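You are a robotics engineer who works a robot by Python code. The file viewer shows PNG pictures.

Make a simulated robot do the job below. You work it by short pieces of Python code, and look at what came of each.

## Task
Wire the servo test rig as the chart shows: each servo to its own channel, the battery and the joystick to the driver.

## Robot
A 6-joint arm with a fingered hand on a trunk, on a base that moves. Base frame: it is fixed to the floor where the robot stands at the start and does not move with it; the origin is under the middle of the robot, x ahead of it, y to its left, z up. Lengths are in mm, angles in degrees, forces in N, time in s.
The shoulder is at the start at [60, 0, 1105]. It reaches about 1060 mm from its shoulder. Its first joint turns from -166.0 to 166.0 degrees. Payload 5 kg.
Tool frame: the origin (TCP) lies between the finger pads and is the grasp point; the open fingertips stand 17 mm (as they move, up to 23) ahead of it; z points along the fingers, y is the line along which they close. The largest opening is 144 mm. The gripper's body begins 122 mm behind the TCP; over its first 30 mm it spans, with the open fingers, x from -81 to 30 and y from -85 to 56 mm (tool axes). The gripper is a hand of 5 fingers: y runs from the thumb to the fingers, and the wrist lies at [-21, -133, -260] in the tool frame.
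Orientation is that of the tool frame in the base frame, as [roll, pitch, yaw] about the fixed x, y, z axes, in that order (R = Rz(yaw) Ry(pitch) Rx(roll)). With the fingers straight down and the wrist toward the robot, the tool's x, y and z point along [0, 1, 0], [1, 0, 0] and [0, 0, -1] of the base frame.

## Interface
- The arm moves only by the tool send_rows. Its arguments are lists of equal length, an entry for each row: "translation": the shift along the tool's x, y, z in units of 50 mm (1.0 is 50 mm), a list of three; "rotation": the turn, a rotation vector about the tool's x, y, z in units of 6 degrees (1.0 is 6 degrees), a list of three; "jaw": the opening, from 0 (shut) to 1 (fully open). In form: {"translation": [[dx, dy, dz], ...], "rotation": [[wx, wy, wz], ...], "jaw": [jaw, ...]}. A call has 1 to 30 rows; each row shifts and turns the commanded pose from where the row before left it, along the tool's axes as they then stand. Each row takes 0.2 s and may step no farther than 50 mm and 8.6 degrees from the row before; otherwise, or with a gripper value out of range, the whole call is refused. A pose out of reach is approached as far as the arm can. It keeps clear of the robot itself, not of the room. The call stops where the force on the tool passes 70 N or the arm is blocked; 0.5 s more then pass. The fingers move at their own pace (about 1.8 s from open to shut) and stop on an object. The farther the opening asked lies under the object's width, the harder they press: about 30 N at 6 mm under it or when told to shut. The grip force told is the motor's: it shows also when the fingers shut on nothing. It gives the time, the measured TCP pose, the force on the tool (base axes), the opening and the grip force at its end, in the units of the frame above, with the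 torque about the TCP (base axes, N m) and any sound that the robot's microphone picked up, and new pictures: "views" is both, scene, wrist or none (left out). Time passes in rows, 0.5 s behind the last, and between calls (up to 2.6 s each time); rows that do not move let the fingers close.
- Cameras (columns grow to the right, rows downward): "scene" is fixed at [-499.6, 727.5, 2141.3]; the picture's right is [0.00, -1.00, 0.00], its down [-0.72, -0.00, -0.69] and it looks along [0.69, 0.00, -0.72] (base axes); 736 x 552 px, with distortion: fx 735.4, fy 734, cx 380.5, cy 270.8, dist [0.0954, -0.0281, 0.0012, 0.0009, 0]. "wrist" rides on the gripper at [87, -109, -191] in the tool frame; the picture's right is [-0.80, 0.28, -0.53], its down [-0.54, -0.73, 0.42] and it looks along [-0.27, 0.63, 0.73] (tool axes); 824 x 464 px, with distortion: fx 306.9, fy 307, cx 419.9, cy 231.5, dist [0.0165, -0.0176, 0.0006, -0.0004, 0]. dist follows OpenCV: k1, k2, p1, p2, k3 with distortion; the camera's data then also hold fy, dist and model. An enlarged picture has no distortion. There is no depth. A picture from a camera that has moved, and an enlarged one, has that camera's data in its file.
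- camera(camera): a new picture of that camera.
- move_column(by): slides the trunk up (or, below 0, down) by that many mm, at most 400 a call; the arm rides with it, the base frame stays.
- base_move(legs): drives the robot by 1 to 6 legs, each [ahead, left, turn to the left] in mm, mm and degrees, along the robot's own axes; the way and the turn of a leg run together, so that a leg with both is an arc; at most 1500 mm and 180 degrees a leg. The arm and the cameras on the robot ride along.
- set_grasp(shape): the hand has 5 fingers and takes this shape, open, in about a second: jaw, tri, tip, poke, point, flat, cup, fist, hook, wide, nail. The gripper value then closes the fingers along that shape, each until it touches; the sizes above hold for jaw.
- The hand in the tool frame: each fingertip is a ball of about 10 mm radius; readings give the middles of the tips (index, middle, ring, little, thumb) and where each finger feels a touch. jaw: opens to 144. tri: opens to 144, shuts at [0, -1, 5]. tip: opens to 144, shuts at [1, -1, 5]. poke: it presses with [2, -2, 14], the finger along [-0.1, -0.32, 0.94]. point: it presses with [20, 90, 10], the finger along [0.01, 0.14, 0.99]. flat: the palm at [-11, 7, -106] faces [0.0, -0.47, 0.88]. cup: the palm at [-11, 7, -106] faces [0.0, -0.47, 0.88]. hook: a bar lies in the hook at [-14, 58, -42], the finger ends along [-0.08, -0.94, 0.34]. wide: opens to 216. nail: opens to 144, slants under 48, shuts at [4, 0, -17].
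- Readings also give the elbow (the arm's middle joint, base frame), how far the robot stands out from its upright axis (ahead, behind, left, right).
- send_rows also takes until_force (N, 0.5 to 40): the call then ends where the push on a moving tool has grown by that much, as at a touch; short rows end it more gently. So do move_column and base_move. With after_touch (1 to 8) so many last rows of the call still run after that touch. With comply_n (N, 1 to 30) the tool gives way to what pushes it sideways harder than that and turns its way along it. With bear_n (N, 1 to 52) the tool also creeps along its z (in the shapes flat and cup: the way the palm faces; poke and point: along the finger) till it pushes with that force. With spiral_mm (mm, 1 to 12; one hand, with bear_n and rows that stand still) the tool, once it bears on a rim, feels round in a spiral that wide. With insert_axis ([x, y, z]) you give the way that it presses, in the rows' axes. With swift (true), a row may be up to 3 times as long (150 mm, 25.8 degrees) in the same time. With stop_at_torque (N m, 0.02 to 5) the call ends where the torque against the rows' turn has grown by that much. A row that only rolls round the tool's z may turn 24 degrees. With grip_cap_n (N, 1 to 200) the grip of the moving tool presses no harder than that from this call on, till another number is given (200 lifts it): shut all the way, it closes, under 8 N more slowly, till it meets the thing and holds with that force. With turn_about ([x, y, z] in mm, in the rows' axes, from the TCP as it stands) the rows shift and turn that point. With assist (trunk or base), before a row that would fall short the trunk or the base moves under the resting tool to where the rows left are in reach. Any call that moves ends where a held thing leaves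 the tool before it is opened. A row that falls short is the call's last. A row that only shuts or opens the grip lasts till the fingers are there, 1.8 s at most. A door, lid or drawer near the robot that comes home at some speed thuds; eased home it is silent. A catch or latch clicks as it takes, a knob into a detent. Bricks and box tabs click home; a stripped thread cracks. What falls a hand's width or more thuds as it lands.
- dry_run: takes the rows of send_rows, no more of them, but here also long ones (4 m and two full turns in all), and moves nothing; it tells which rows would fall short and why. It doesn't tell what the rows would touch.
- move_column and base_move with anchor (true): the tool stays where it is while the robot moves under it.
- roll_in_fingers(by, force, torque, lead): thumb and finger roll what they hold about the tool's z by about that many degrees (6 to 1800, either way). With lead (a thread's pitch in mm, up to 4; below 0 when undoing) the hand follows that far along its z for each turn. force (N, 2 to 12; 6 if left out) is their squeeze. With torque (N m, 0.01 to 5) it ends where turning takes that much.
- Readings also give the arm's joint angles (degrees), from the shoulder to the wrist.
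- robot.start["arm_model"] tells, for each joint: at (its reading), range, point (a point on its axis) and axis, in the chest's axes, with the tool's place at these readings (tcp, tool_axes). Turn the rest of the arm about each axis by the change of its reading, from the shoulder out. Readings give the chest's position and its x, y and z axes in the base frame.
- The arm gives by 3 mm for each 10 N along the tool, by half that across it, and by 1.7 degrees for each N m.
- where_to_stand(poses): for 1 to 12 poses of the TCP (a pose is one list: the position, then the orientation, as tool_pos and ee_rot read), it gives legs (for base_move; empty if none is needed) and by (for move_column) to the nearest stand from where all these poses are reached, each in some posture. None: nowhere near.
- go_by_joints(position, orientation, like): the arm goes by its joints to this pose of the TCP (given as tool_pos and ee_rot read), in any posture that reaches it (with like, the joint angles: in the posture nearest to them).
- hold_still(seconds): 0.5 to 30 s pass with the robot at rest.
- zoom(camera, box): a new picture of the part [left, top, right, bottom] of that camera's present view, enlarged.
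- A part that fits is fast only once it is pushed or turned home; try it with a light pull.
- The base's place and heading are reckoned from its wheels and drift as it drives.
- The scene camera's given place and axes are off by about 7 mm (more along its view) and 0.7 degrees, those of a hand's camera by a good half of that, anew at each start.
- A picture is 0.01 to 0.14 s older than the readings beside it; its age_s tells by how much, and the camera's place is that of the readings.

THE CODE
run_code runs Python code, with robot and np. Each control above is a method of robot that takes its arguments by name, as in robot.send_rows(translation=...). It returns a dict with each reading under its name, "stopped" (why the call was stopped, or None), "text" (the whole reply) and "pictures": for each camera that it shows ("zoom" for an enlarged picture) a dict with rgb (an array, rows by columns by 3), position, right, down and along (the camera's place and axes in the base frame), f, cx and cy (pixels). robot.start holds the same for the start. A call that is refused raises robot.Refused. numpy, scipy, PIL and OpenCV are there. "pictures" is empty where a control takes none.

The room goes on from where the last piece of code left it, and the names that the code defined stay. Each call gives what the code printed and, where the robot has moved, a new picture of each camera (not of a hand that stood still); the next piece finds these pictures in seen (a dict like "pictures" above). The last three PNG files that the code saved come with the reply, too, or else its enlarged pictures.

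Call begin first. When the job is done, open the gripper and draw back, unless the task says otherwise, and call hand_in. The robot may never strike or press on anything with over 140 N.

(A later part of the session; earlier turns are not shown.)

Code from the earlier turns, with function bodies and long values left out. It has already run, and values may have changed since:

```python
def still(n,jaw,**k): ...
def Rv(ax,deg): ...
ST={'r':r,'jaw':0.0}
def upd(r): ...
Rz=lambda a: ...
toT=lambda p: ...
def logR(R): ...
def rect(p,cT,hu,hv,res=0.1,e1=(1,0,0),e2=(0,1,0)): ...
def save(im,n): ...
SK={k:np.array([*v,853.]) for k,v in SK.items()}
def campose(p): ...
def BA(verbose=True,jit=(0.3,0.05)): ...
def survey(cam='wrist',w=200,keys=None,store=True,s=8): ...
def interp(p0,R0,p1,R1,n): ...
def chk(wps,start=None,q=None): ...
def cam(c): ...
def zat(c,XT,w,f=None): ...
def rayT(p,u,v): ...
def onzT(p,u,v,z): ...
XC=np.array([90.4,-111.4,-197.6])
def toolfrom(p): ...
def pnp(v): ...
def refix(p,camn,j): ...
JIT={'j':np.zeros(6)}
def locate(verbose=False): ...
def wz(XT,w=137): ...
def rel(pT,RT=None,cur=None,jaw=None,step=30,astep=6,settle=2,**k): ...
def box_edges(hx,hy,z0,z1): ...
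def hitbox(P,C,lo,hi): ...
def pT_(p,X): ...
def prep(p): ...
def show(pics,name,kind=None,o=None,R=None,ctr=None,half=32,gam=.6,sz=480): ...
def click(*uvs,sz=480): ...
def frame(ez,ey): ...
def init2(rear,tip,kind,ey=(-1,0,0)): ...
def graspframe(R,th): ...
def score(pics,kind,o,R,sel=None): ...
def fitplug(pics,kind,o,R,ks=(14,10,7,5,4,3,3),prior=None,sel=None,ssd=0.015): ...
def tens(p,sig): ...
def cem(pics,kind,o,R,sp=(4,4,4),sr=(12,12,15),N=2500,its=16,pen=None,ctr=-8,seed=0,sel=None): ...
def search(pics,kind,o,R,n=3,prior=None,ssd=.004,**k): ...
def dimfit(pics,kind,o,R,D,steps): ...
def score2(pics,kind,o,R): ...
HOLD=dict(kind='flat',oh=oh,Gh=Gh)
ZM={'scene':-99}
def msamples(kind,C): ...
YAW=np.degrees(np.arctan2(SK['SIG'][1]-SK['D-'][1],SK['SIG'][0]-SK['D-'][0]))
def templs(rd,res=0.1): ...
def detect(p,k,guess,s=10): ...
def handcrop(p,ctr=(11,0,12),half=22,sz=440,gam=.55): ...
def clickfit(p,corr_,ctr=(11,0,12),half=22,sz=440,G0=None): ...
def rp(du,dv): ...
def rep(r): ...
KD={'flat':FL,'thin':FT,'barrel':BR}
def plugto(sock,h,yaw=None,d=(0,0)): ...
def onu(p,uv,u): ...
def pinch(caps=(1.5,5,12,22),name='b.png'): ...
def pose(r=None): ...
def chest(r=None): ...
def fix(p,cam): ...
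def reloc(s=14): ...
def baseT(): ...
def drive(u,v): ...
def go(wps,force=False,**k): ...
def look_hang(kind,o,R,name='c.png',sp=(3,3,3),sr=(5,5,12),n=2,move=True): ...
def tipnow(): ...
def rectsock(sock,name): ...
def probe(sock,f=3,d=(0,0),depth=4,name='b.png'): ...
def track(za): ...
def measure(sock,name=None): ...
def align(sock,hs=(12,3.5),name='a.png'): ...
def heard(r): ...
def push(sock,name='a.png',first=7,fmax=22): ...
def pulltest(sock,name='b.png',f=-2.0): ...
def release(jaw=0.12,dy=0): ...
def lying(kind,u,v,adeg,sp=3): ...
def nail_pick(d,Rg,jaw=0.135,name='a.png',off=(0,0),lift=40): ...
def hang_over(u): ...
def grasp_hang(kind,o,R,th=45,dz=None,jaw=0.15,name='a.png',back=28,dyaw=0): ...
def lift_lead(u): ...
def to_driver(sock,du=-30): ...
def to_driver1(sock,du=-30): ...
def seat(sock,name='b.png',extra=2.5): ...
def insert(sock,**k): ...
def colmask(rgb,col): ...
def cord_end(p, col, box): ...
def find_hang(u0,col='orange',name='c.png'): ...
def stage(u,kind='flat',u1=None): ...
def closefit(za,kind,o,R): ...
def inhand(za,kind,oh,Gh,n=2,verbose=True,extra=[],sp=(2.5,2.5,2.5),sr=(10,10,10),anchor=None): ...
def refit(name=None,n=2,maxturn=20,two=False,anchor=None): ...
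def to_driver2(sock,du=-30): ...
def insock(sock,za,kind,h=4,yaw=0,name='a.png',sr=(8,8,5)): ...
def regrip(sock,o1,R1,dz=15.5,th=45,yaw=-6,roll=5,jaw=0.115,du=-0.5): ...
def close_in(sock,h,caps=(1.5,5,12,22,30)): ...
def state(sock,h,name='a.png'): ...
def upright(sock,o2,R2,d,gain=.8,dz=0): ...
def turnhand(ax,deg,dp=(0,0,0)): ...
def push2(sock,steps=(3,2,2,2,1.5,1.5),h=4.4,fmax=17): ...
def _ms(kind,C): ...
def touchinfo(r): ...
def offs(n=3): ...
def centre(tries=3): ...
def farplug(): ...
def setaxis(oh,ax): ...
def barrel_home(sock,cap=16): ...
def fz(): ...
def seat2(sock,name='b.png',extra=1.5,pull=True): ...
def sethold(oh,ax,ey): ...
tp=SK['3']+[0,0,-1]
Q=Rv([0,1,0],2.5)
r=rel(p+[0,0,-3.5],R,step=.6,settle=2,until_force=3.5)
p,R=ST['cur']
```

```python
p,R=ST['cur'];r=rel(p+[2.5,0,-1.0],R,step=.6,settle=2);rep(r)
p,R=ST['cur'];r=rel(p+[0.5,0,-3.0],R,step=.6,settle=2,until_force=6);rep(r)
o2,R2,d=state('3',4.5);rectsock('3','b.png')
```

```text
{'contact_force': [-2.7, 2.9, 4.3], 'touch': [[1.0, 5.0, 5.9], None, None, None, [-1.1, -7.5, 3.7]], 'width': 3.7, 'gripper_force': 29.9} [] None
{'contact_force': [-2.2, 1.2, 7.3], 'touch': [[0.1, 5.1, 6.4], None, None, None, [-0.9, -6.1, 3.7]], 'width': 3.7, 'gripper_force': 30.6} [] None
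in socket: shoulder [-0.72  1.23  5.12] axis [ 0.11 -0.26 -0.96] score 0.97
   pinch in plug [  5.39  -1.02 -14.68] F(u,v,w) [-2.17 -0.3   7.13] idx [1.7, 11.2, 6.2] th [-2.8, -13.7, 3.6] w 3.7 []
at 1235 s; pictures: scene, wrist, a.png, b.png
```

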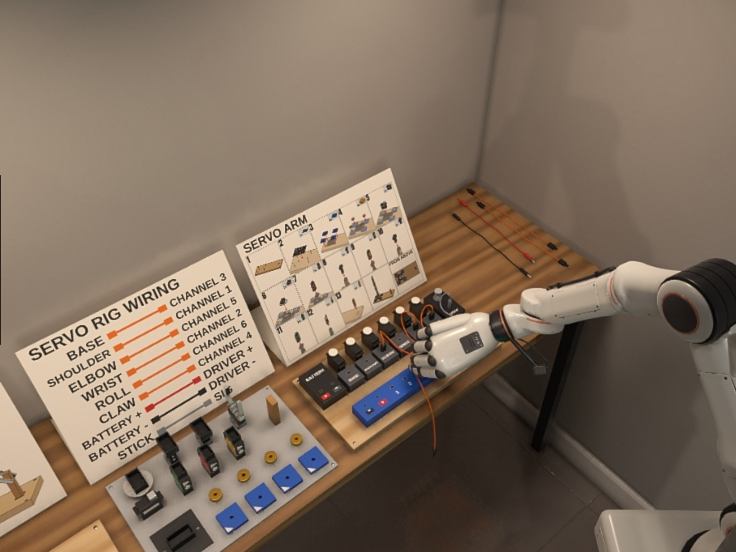

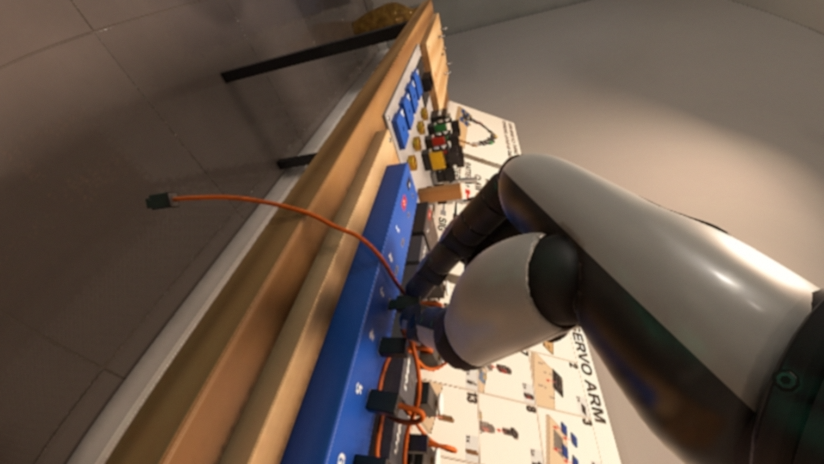

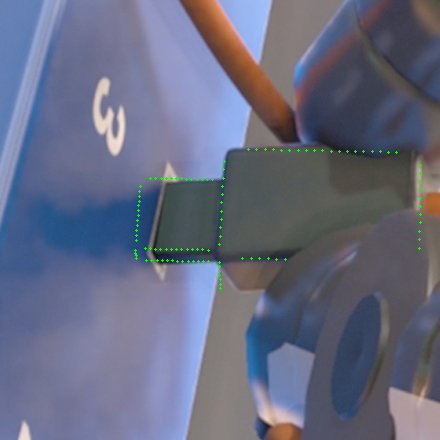

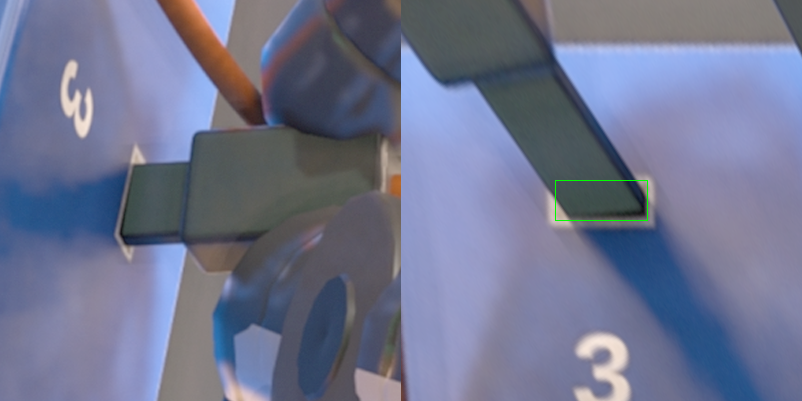

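```python
ok=push2('3',steps=(2,2,2),h=5.5,fmax=13);print(ok);rectsock('3','b.png')
```

```text
in socket: shoulder [-0.08  0.64  6.15] axis [ 0.02 -0.1  -1.  ] score 0.97
   pinch in plug [  2.44   0.01 -14.12] F(u,v,w) [-3.89 -0.95 12.  ] idx [2.0, 12.1, 5.6] th [-2.8, -13.7, 3.6] w 3.7 []
in socket: shoulder [0.16 0.22 6.76] axis [-0.03 -0.01 -1.  ] score 0.97
   pinch in plug [  0.63   0.88 -12.53] F(u,v,w) [-2.92  0.07 13.5 ] idx [2.0, 12.1, 5.6] th [-3.7, -14.2, 3.1] w 3.6 []
False
at 1237 s; pictures: scene, wrist, a.png, b.png
```

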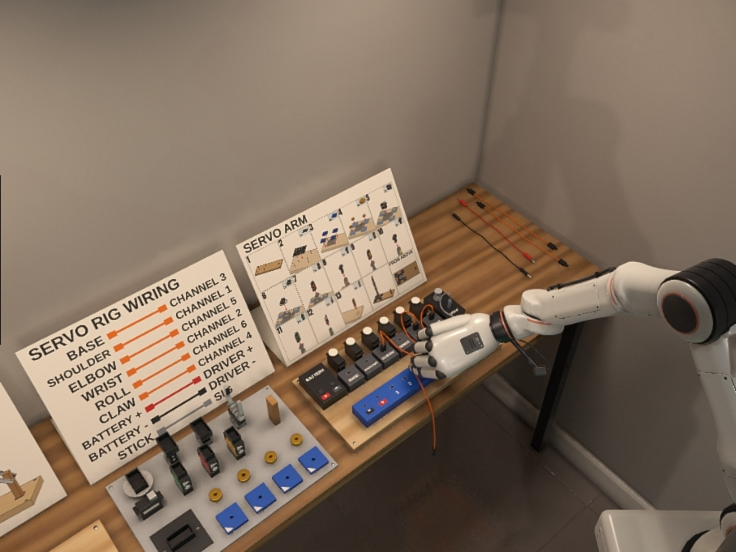

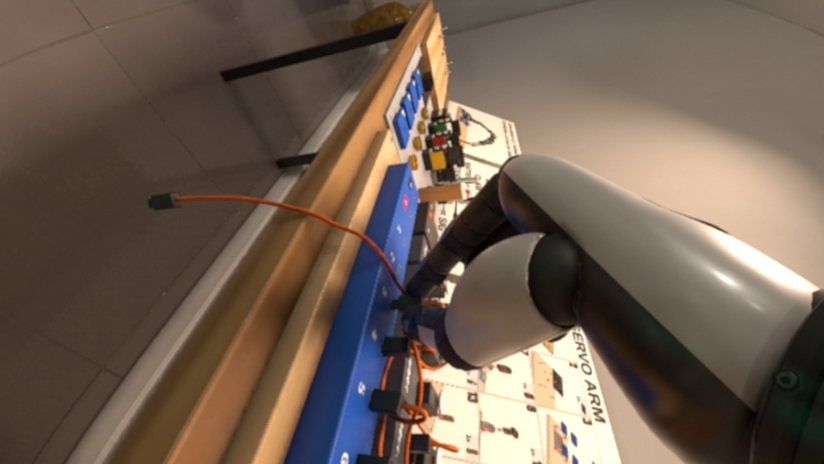

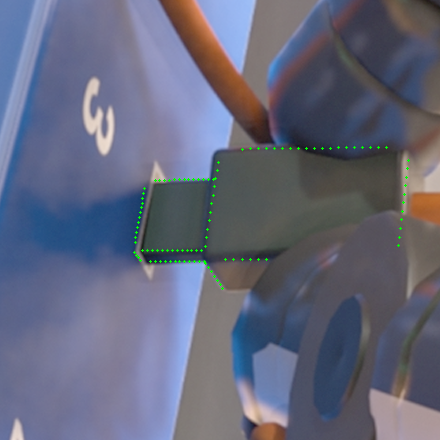

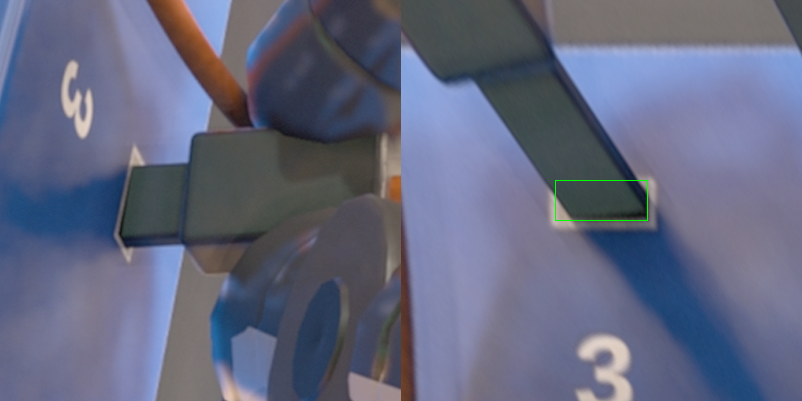

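```python
def FT(): 
    r=ST['r'];return toT(r.get('mean force') or r['contact_force'])
p,R=ST['cur'];r=rel(p+[0,0,4.5],R,step=1,settle=3);print(FT())
for i in range(3):
    p,R=ST['cur'];r=rel(p+[-.8,0,0],R,step=1,settle=3);print(FT())
    if FT()[0]>-.3: break
o2,R2,d=state('3',6.5);rectsock('3','b.png')
```

```text
[-2.25 -0.43  5.51]
[-1.46  0.15  5.5 ]
[-0.13 -0.27  5.63]
in socket: shoulder [0.03 0.29 6.96] axis [ 0.01 -0.01 -1.  ] score 0.97
   pinch in plug [  0.41   1.14 -13.15] F(u,v,w) [-0.13 -0.27  5.63] idx [2.4, 10.6, 5.9] th [-3.7, -14.2, 3.1] w 3.6 []
at 1241 s; pictures: scene, wrist, a.png, b.png
```

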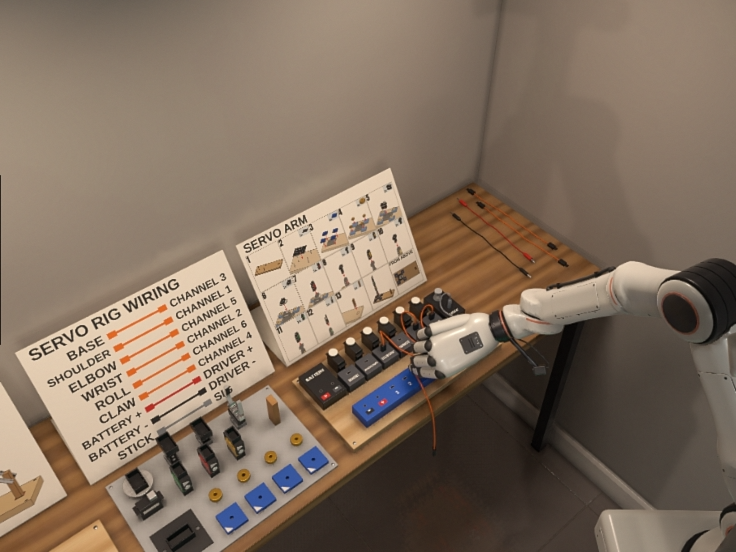

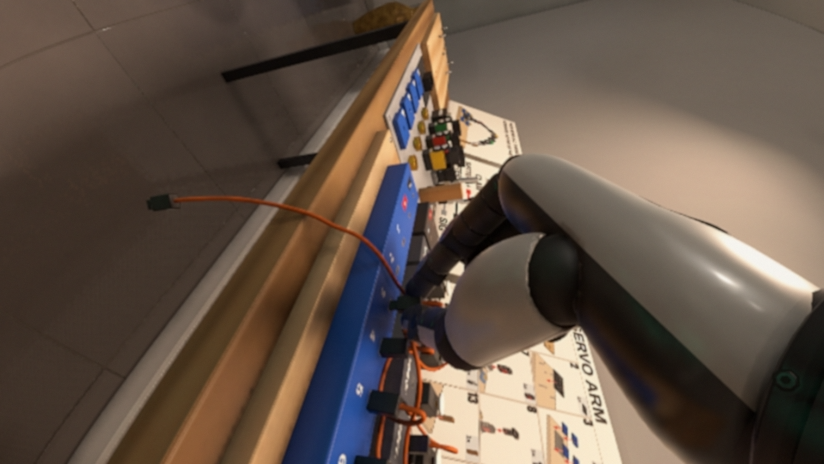

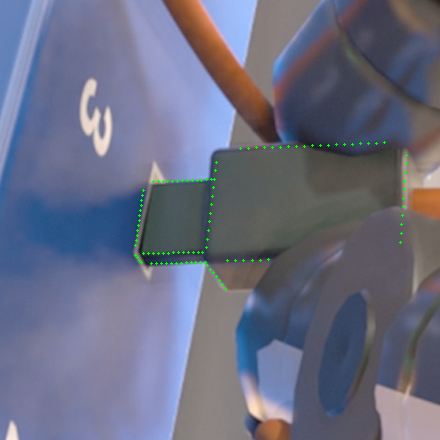

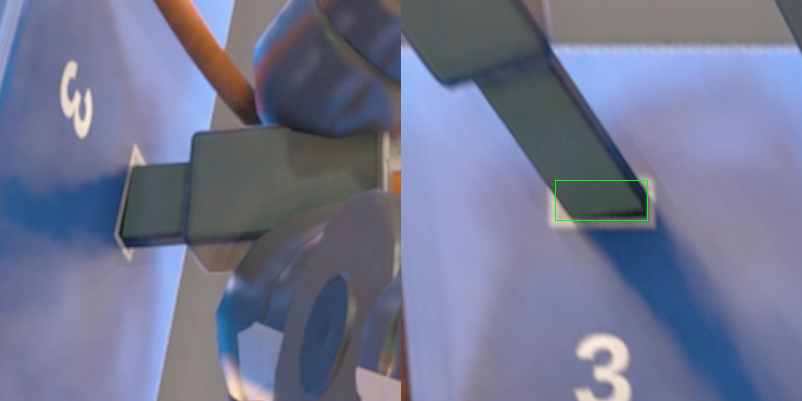

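```python
def rectbig(sock,name):
    locate();za=wz(SK[sock],137)
    im=rect(za,SK[sock],10,7,0.025);im=(255*(im/255.)**.6).astype(np.uint8).copy();save(im,name)
p,R=ST['cur'];r=rel(p+[0,0,2.6],R,step=1,settle=3);print(FT())
for i in range(2):
    p,R=ST['cur'];r=rel(p+[-.7,0,0],R,step=1,settle=3);print(FT())
rectbig('3','c.png')
p,R=ST['cur'];r=rel(p+[0,0,-3],R,step=.6,settle=3);print(FT())
o2,R2,d=state('3',6.5);rectbig('3','b.png')
```

```text
[ 0.38 -0.09  1.72]
[-0.07 -0.02  0.79]
[ 0.96 -0.92  0.69]
[1.06 0.02 4.46]
in socket: shoulder [-0.71 -0.02  7.42] axis [ 0.09  0.01 -1.  ] score 0.98
   pinch in plug [  0.36   1.46 -12.8 ] F(u,v,w) [1.06 0.02 4.46] idx [2.4, 10.6, 5.9] th [-4.5, -14.3, 2.9] w 3.6 []
at 1247 s; pictures: scene, wrist, c.png, a.png, b.png
```

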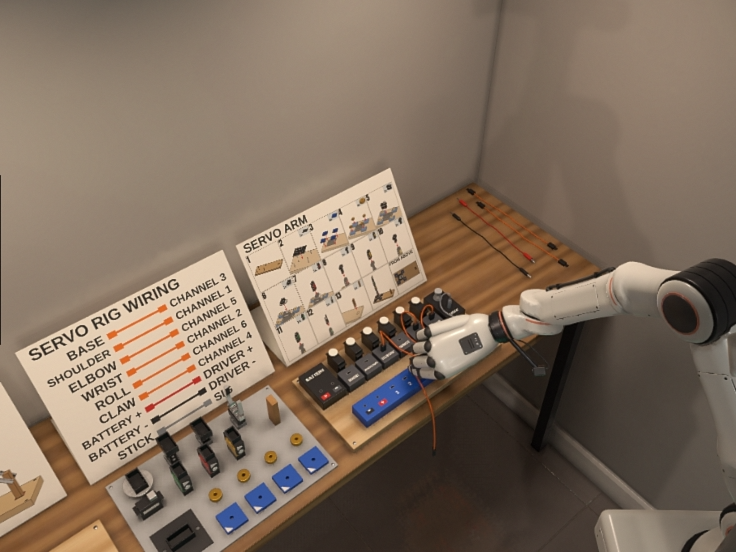

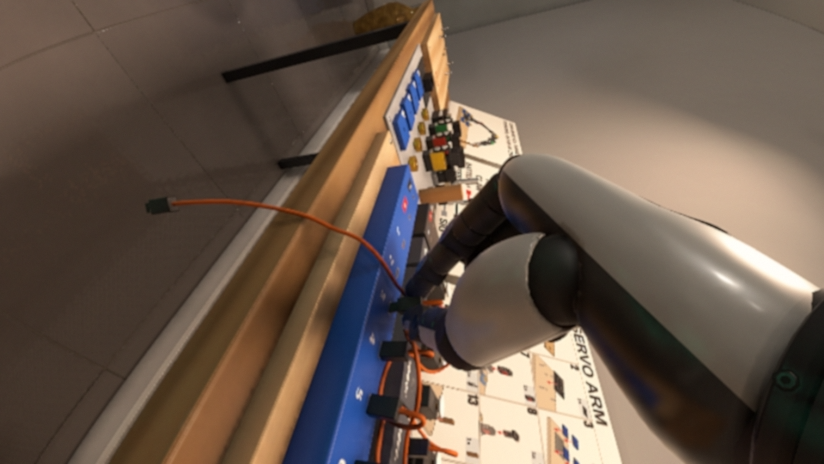

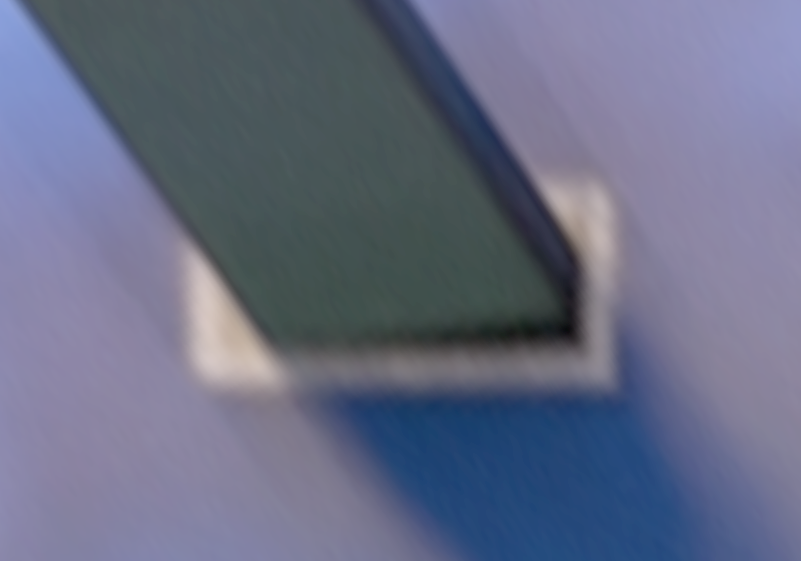

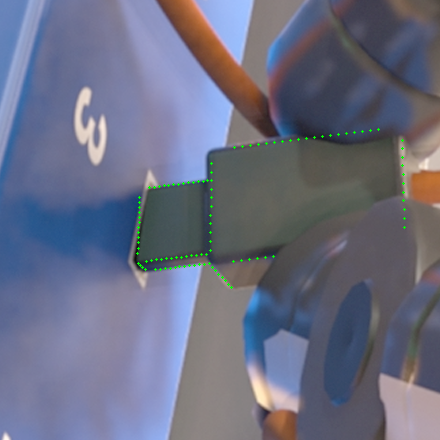

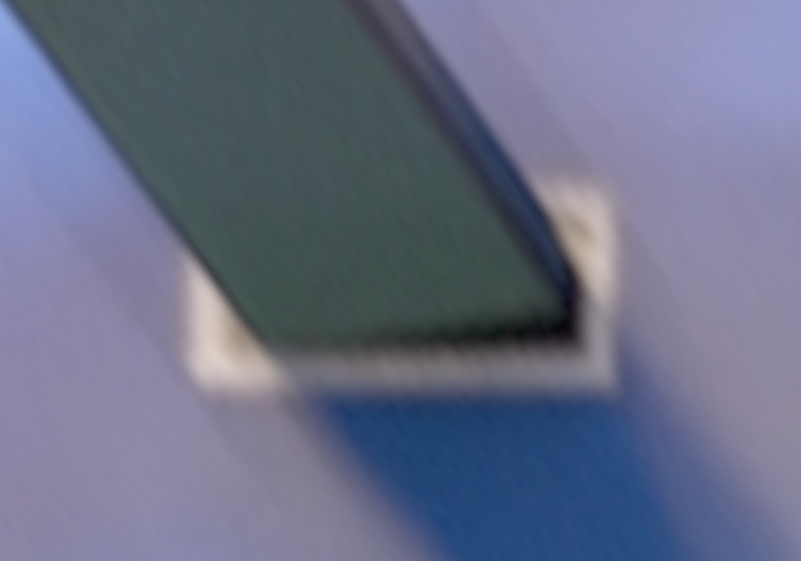

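```python
p,R=ST['cur'];r=rel(p+[0,0,4.5],R,step=1.2,settle=2);r=upd(still(3,0,grip_cap_n=20));touchinfo(r);print(FT())
refit('a.png',anchor=.6);print('tip',tipnow()-SK['3'],ST['cur'][1]@HOLD['Gh'][:,2]);rectbig('3','b.png')
```

```text
w 0.5 F 20.6 idx [2.  9.6 7.5] th [ -3.9 -14.2   3.9] contact-tip (plug axes) [-0.36 -5.92 -1.64] [0.32 6.63 1.07]
[-0.11 -0.26  0.41]
score 0.98 scale 1.001 shoulder [ 9.44 -5.07 17.51] axis [ 0.68 -0.33  0.66] theta 45.9 ey [0.43 0.9  0.01] pinch in plug [  2.64  -0.55 -15.98]
  turned 20.3 since last sockets 6
Traceback (most recent call last):
  File "code171", line 2, in <module>
    refit('a.png',anchor=.6);print('tip',tipnow()-SK['3'],ST['cur'][1]@HOLD['Gh'][:,2]);rectbig('3','b.png')
    ~~~~~^^^^^^^^^^^^^^^^^^^
  File "code89", line 22, in refit
    if ST['score']<.87 or turn>maxturn: raise RuntimeError('check the held plug')
                                        ^^^^^^^^^^^^^^^^^^^^^^^^^^^^^^^^^^^^^^^^^
RuntimeError: check the held plug
at 1251 s; pictures: scene, wrist, a.png
```

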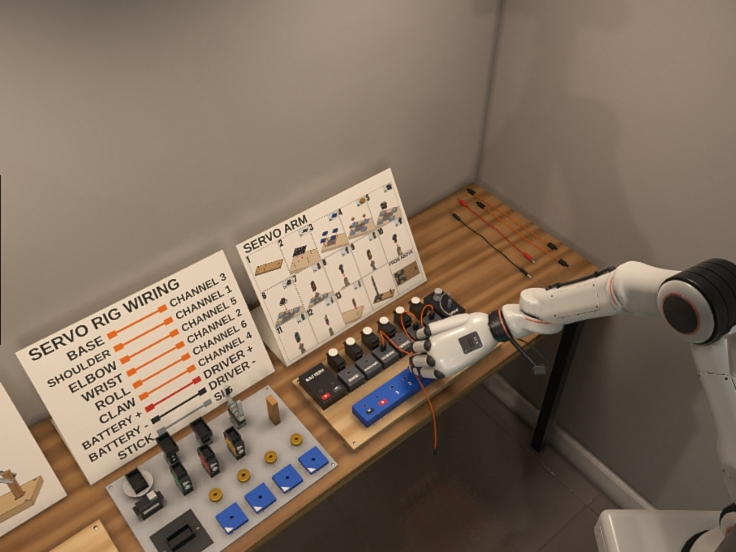

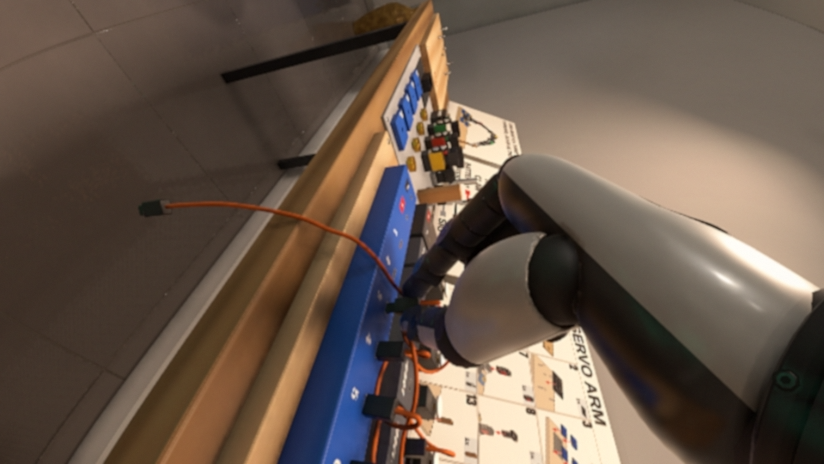

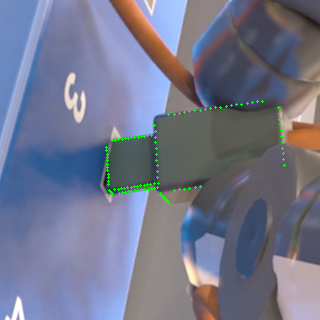

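```python
p,R=locate();za=wz(SK['3']+[0,0,12],100);pt,Rt=toolfrom(za);ZM['held']=True
o0=pt+Rt@np.array([9.6,-5.0,17.]);dv=o0-toT(za['position']);dv/=np.linalg.norm(dv);res=[]
for tw in (-16,-8,0,8,16):
  for tv in (-8,0,8):
    R0=Rz(YAW+tw)@Rv([1,0,0],tv)@Rv([0,1,0],-8)@frame([0,0,-1],[-1,0,0])
    pr=lambda oo,Rr:np.r_[(oo-o0)@dv/.5,np.degrees(logR(R0.T@Rr))/10]
    o1,R1=fitplug([za],'flat',o0,R0,ks=(8,6,4,3,2,2,1.5),prior=pr,ssd=.003);s=score([za],'flat',o1,R1*ST['S'])
    res.append((s,o1,R1))
res.sort(key=lambda x:-x[0])
for s,o1,R1 in res[:8]: print('%.3f'%s,o1+8*R1[:,2]-SK['3'],R1[:,2],'twist %.1f'%np.degrees(np.arctan2(-R1[1,1],-R1[0,1])))
s,o1,R1=res[0];show([za],'a.png','flat',o1,R1,ctr=o1+[0,0,4],half=18,sz=800);ZM['held']=False
show([za],'b.png',ctr=o1+[0,0,4],half=18,sz=800);print(YAW,ST['r']['fingertips'])
```

```text
0.969 [-0.05  1.16 -1.11] [ 0.18 -0.08 -0.98] twist 20.7
0.969 [-0.06  1.17 -1.11] [ 0.18 -0.07 -0.98] twist 20.7
0.969 [-0.06  1.16 -1.1 ] [ 0.18 -0.07 -0.98] twist 20.7
0.969 [-0.06  1.16 -1.1 ] [ 0.18 -0.07 -0.98] twist 20.7
0.969 [-0.1   1.22 -1.07] [ 0.18 -0.07 -0.98] twist 20.5
0.968 [-0.04  1.15 -1.12] [ 0.18 -0.08 -0.98] twist 20.9
0.968 [-0.05  1.14 -1.11] [ 0.18 -0.08 -0.98] twist 21.0
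0.968 [-0.06  1.16 -1.11] [ 0.18 -0.07 -0.98] twist 20.9
0.17185837681455216 [[2.0, 9.6, 7.5], [-12.2, -3.7, -83.8], [-34.7, -5.5, -93.1], [-52.1, -7.7, -100.2], [-3.9, -14.2, 3.9]]
at 1251 s; pictures: a.png, b.png
```

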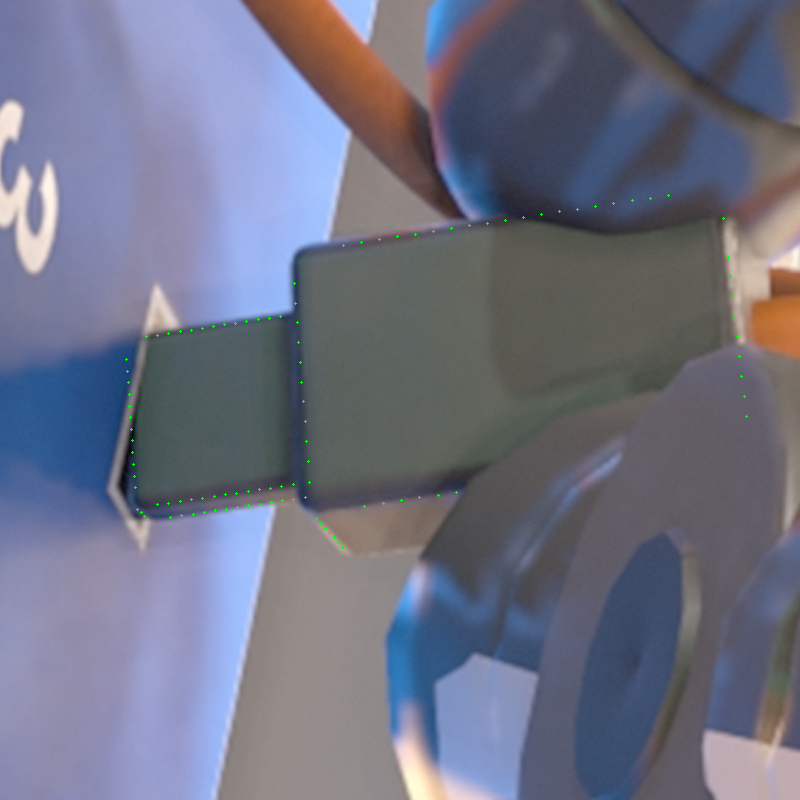

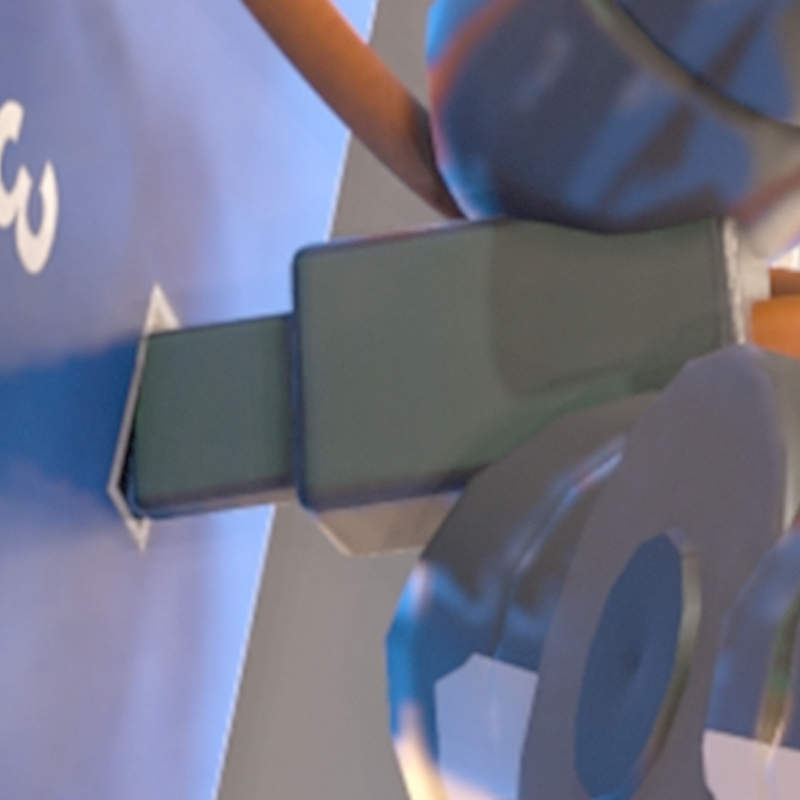

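```python
def fine(sock,name='a.png',anchor=.4,verbose=True):
    p,R=locate();kind=HOLD['kind'];o0=p+R@HOLD['oh'];za=wz(o0+[0,0,4],100);pt,Rt=toolfrom(za);ZM['held']=True
    o0=pt+Rt@HOLD['oh'];Rb=Rt@HOLD['Gh'];L=KD[kind]['l'];t0=o0+L*Rb[:,2];dv=o0-toT(za['position']);dv/=np.linalg.norm(dv);res=[]
    for tw in (-8,0,8):
        R0=Rz(tw)@Rb
        pr=lambda oo,Rr:np.r_[(oo-o0)@dv/anchor,np.degrees(logR(R0.T@Rr))/[4,4,10]]
        o1,R1=fitplug([za],kind,o0,R0,ks=(8,6,4,3,2,2,1.5),prior=pr,ssd=.003);res.append((score([za],kind,o1,R1*ST['S']),o1,R1))
    res.sort(key=lambda x:-x[0]);s,o1,R1=res[0]
    print('fine %.2f tip'%s,o1+L*R1[:,2]-SK[sock],'axis',R1[:,2],'twist',[round(np.degrees(np.arctan2(-r[2][1,1],-r[2][0,1])),1) for r in res],'n',JIT['n'])
    if name: show([za],name,kind,o1,R1,ctr=o1+[0,0,2],half=20,sz=600)
    ZM['held']=False
    if s<.85: raise RuntimeError('poor fit')
    HOLD.update(oh=Rt.T@(o1-pt),Gh=Rt.T@R1)
HOLD.update(oh=Rt.T@(o1-pt),Gh=Rt.T@R1);ST['cur']=(pt,Rt)
rel(pt+[0,0,3.5],Rt,step=1.5,settle=1)
p1,R1_=plugto('3',3);print(p1,p1+R1_@XC,R1_)
go([(p1,R1_)],step=3,astep=3,settle=2,until_force=3);touchinfo(ST['r']);fine('3')
```

```text
[-198.58  758.16  896.02] [-133.39  524.17  921.06] [[-0.44 -0.9  -0.03]
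 [-0.58  0.26  0.77]
 [-0.68  0.35 -0.64]]
w 0.4 F 20.2 idx [ 4.3 10.3  7. ] th [ -3.9 -14.2   3.9] contact-tip (plug axes) [ 1.14 -7.23 -0.25] [-1.54  7.82  0.06]
fine 0.96 tip [1.53 1.23 3.15] axis [-0.01  0.13 -0.99] twist [np.float64(1.4), np.float64(1.6), np.float64(1.6)] n 5
at 1254 s; pictures: scene, wrist, a.png
```

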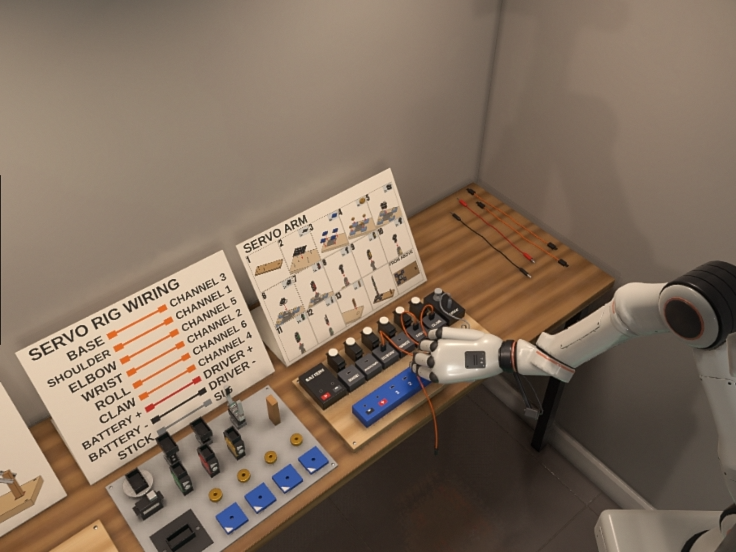

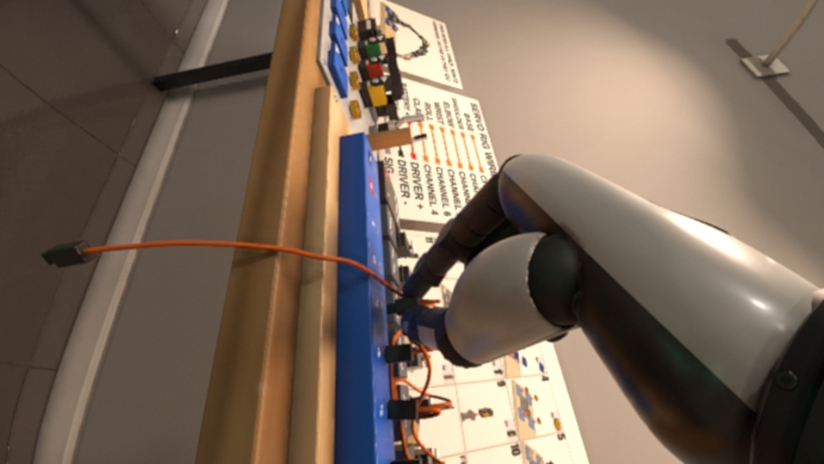

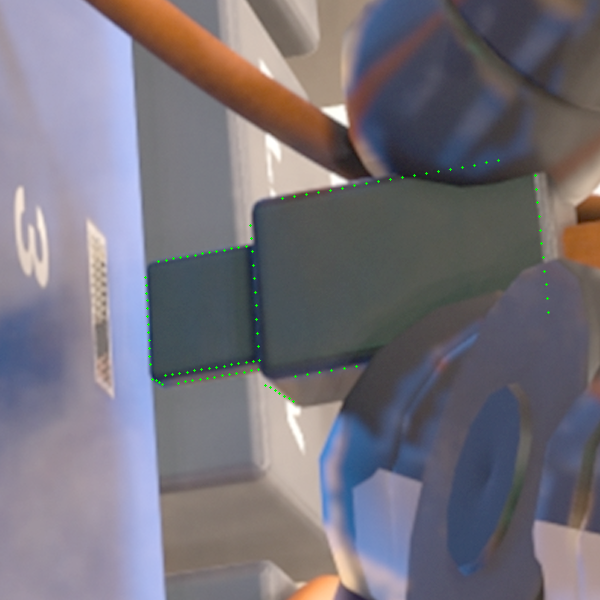

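```python
p,R=ST['cur'];tp=tipnow();Q=Rv([1,0,0],-3.5);print(Q@(R@HOLD['Gh'][:,2]))
rel(tp+Q@(p-tp),Q@R,step=1,astep=2,settle=1)
probe('3',d=(0,0.2),depth=4.5,name='b.png');rectbig('3','c.png');touchinfo(ST['r'])
```

```text
[-0.01  0.07 -1.  ]
STOP stopped in row 10: the force on the tool changed by as much as was asked; the commanded pose now lies on the row's line, as far along as the tool got
{'contact_force': [0.5, 0.9, 0.4], 'touch': [[1.6, 4.9, 6.3], None, None, None, [-2.4, -8.0, 5.9]], 'width': 0.4, 'gripper_force': 20.5} [] stopped in row 10: the force on the tool changed by as much as was asked; the commanded pose now lies on the row's line, as far along as the tool got
tip by hand pose [-0.09 -0.27 -1.85] 6
w 0.4 F 20.5 idx [ 4.  11.5  6.9] th [ -4.5 -13.    3.3] contact-tip (plug axes) [ 0.94 -6.98  0.1 ] [-2.    5.42  1.66]
at 1258 s; pictures: scene, wrist, b.png, c.png
```

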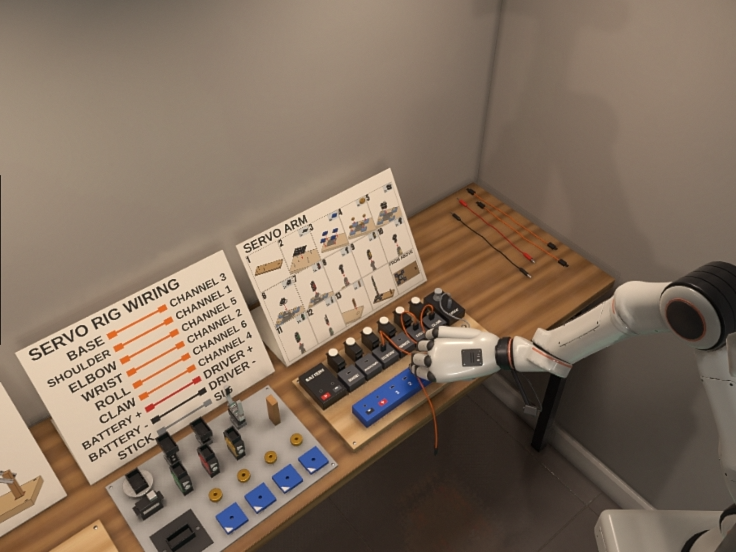

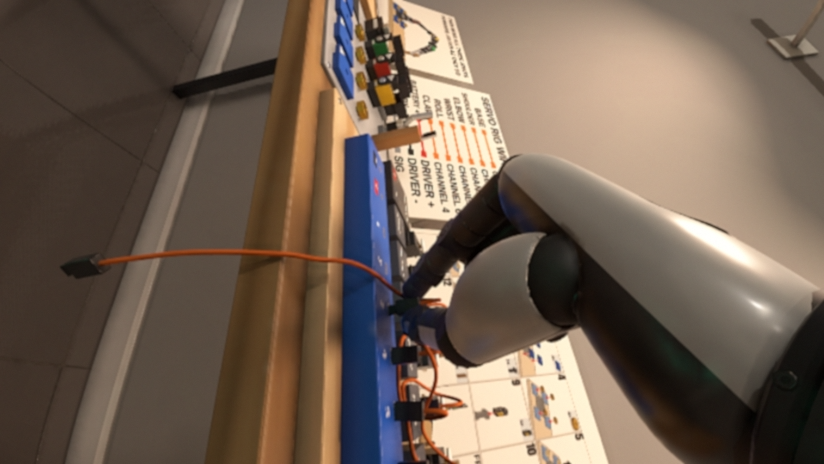

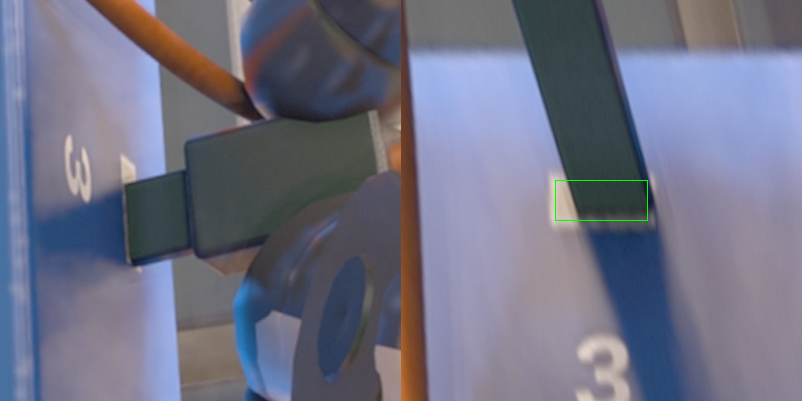

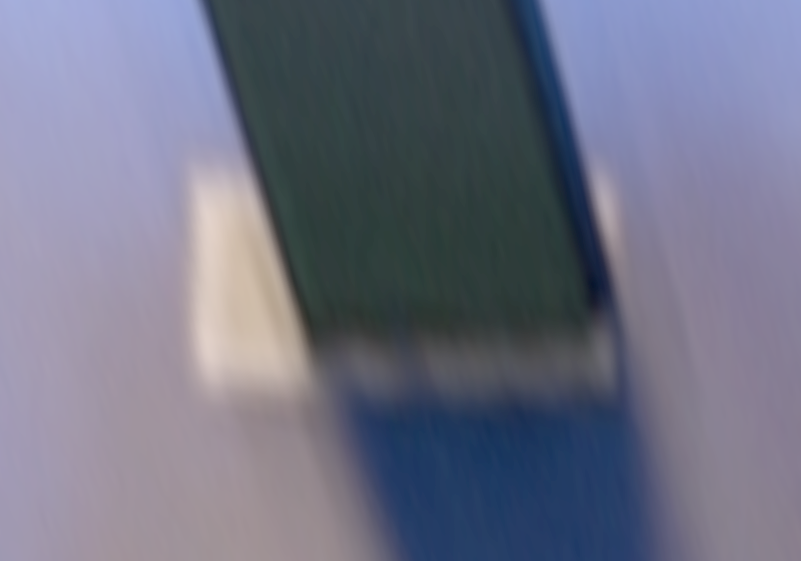

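```python
p,R=ST['cur'];r=rel(p+[0,0,5],R,step=1.5,settle=1)
r=upd(still(4,0,grip_cap_n=10));touchinfo(r);r=upd(still(4,0));touchinfo(r)
p,R=locate();za=wz(p+R@HOLD['oh'],137)
oh,Gh,o3,R3=inhand(za,'flat',HOLD['oh'],HOLD['Gh'],sp=(2,2,2),sr=(9,9,9),n=3,anchor=1.5);print(R3[:,2],'twist %.1f'%np.degrees(np.arctan2(-R3[1,1],-R3[0,1])),o3+8*R3[:,2]-SK['3'])
ZM['held']=True;show([za],'a.png','flat',o3,R3,half=22,sz=600);ZM['held']=False
```

```text
w 0.0 F 10.4 idx [ 1.3 10.9  6.8] th [ -4.5 -16.    5. ] contact-tip (plug axes) [ 1.71 -6.42  2.61] [-0.71  7.83 -1.12]
w 0.0 F 10.2 idx [ 1.3 10.9  6.8] th [ -2.8 -15.8   6.1] contact-tip (plug axes) [ 2.27 -6.55  1.63] [-1.09  6.99 -1.89]
score 0.96 scale 0.998 shoulder [ 9.17 -4.64 18.33] axis [ 0.63 -0.19  0.75] theta 40.2 ey [0.28 0.96 0.01] pinch in plug [  1.59   0.68 -16.09]
[-0.12  0.1  -0.99] twist -6.0 [-1.96  2.19  2.41]
at 1262 s; pictures: scene, wrist, a.png
```

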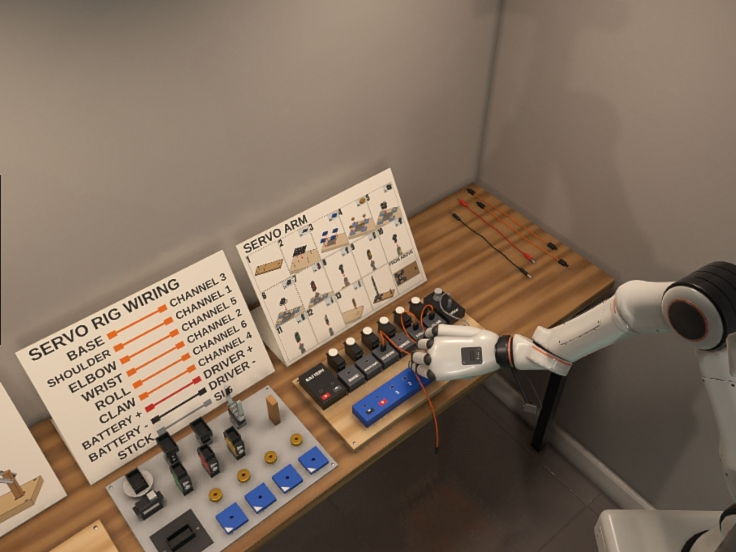

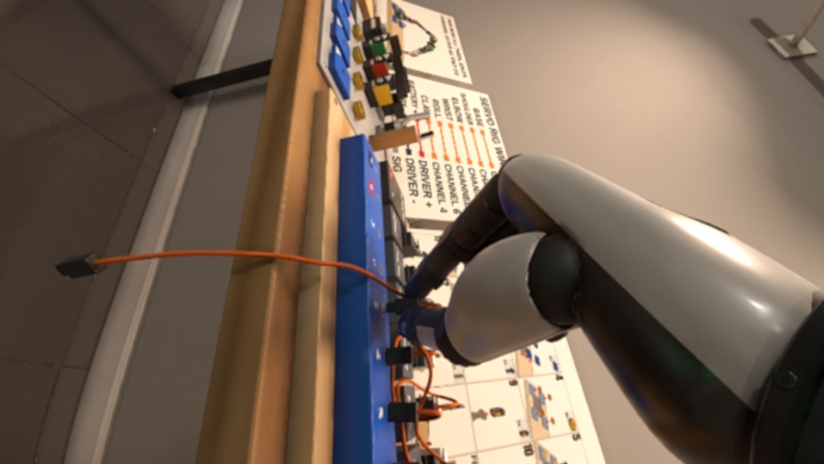

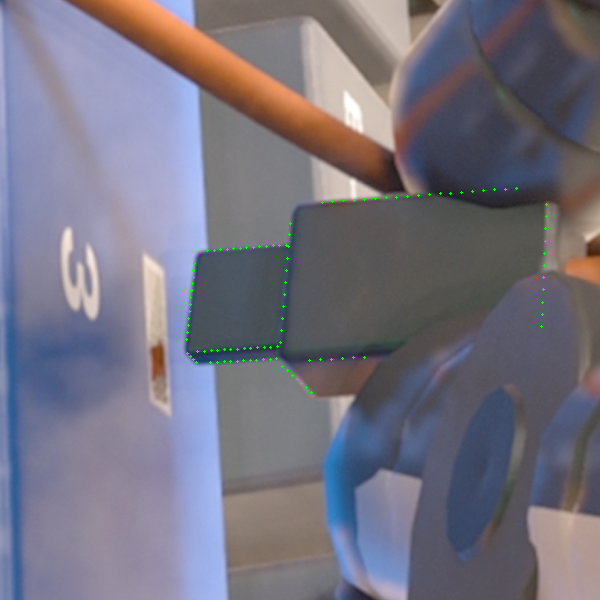

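```python
HOLD.update(oh=oh,Gh=Gh);go([plugto('3',3)],step=3,astep=3,settle=2,until_force=3);touchinfo(ST['r']);fine('3',anchor=.6)
probe('3',d=(-0.15,0.1),depth=4.5,name='b.png');rectbig('3','c.png');touchinfo(ST['r'])
```

```text
w 0.0 F 10.2 idx [ 1.3 10.9  6.8] th [ -2.8 -15.8   6.1] contact-tip (plug axes) [ 0.95 -6.85  0.68] [ 0.31  7.59 -1.97]
fine 0.96 tip [ 0.38 -1.12  3.07] axis [ 0.03 -0.07 -1.  ] twist [np.float64(1.5), np.float64(0.9), np.float64(1.2)] n 8
{'contact_force': [0.4, -0.2, 2.5], 'touch': [[1.5, 3.9, 6.7], None, None, None, [-1.7, -7.8, 4.7]], 'width': 0.0, 'gripper_force': 10.1} [] None
tip by hand pose [-0.68 -0.1  -2.26] 9
w 0.0 F 10.1 idx [ 1.5 10.2  7.2] th [ -2.8 -15.8   6.1] contact-tip (plug axes) [ 1.67 -5.99  1.14] [ 0.07  7.91 -2.13]
at 1266 s; pictures: scene, wrist, a.png, b.png, c.png
```

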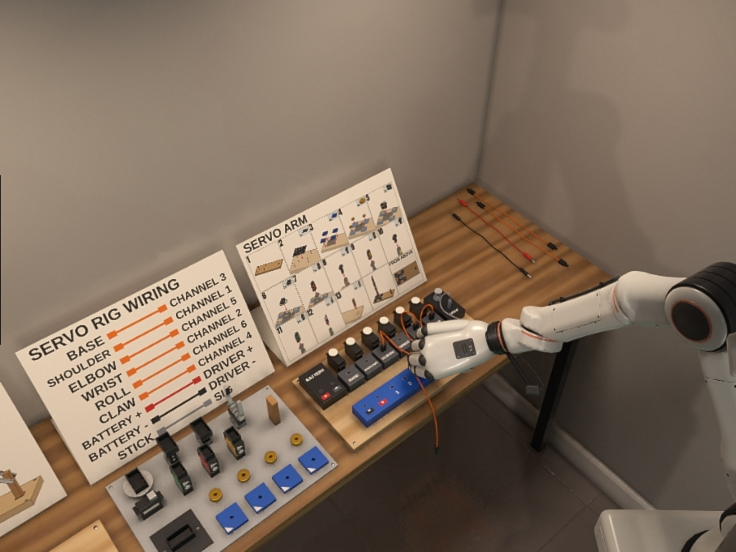

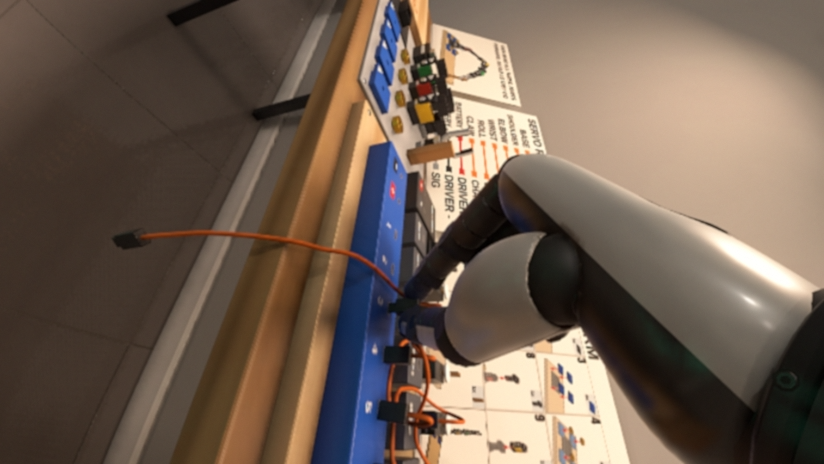

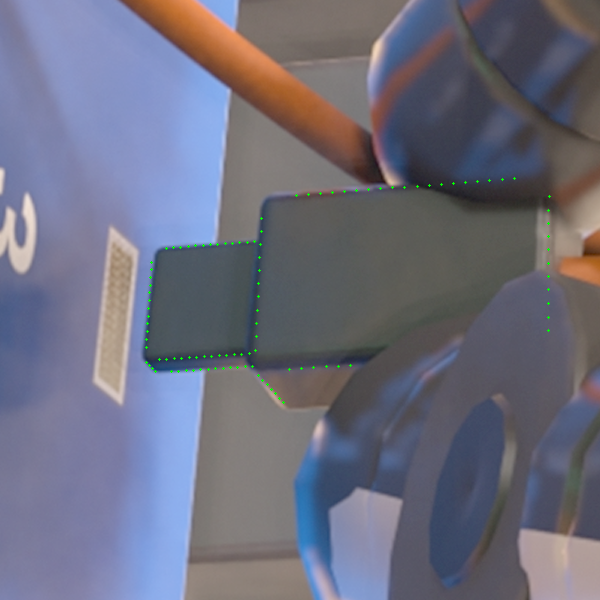

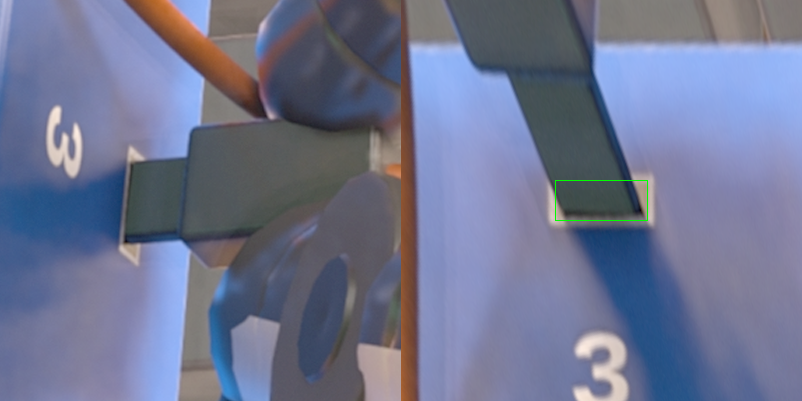

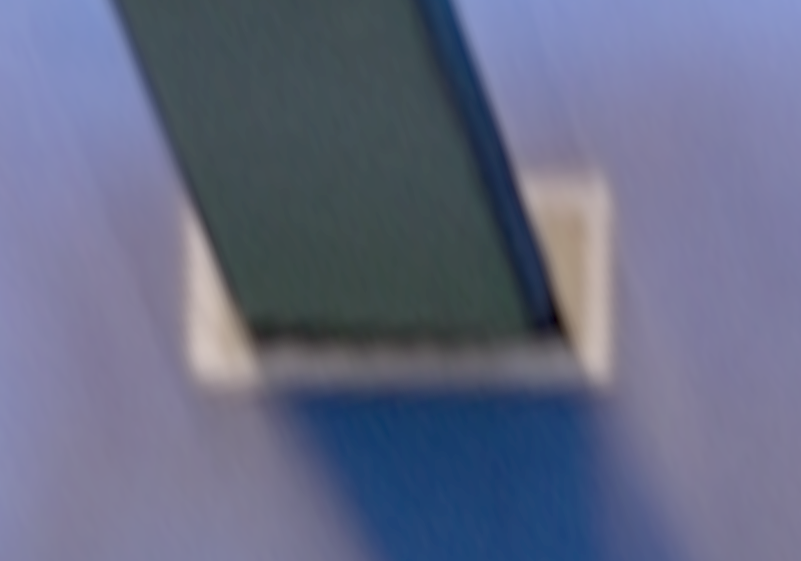

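```python
p,R=ST['cur'];r=rel(p+[0.5,0,-3.0],R,step=.6,settle=2,until_force=5);rep(r)
o2,R2,d=state('3',4.5);rectsock('3','b.png')
```

```text
{'contact_force': [-0.9, 0.3, 6.0], 'touch': [[0.5, 3.8, 6.5], None, None, None, [-1.7, -7.9, 5.8]], 'width': 0.0, 'gripper_force': 10.3} [] None
in socket: shoulder [-0.41  0.55  4.82] axis [ 0.05 -0.15 -0.99] score 0.96
   pinch in plug [  4.43   1.3  -14.78] F(u,v,w) [-0.23 -0.28  6.15] idx [1.5, 10.2, 7.2] th [-4.1, -15.7, 4.8] w 0.0 []
at 1268 s; pictures: scene, wrist, a.png, b.png
```

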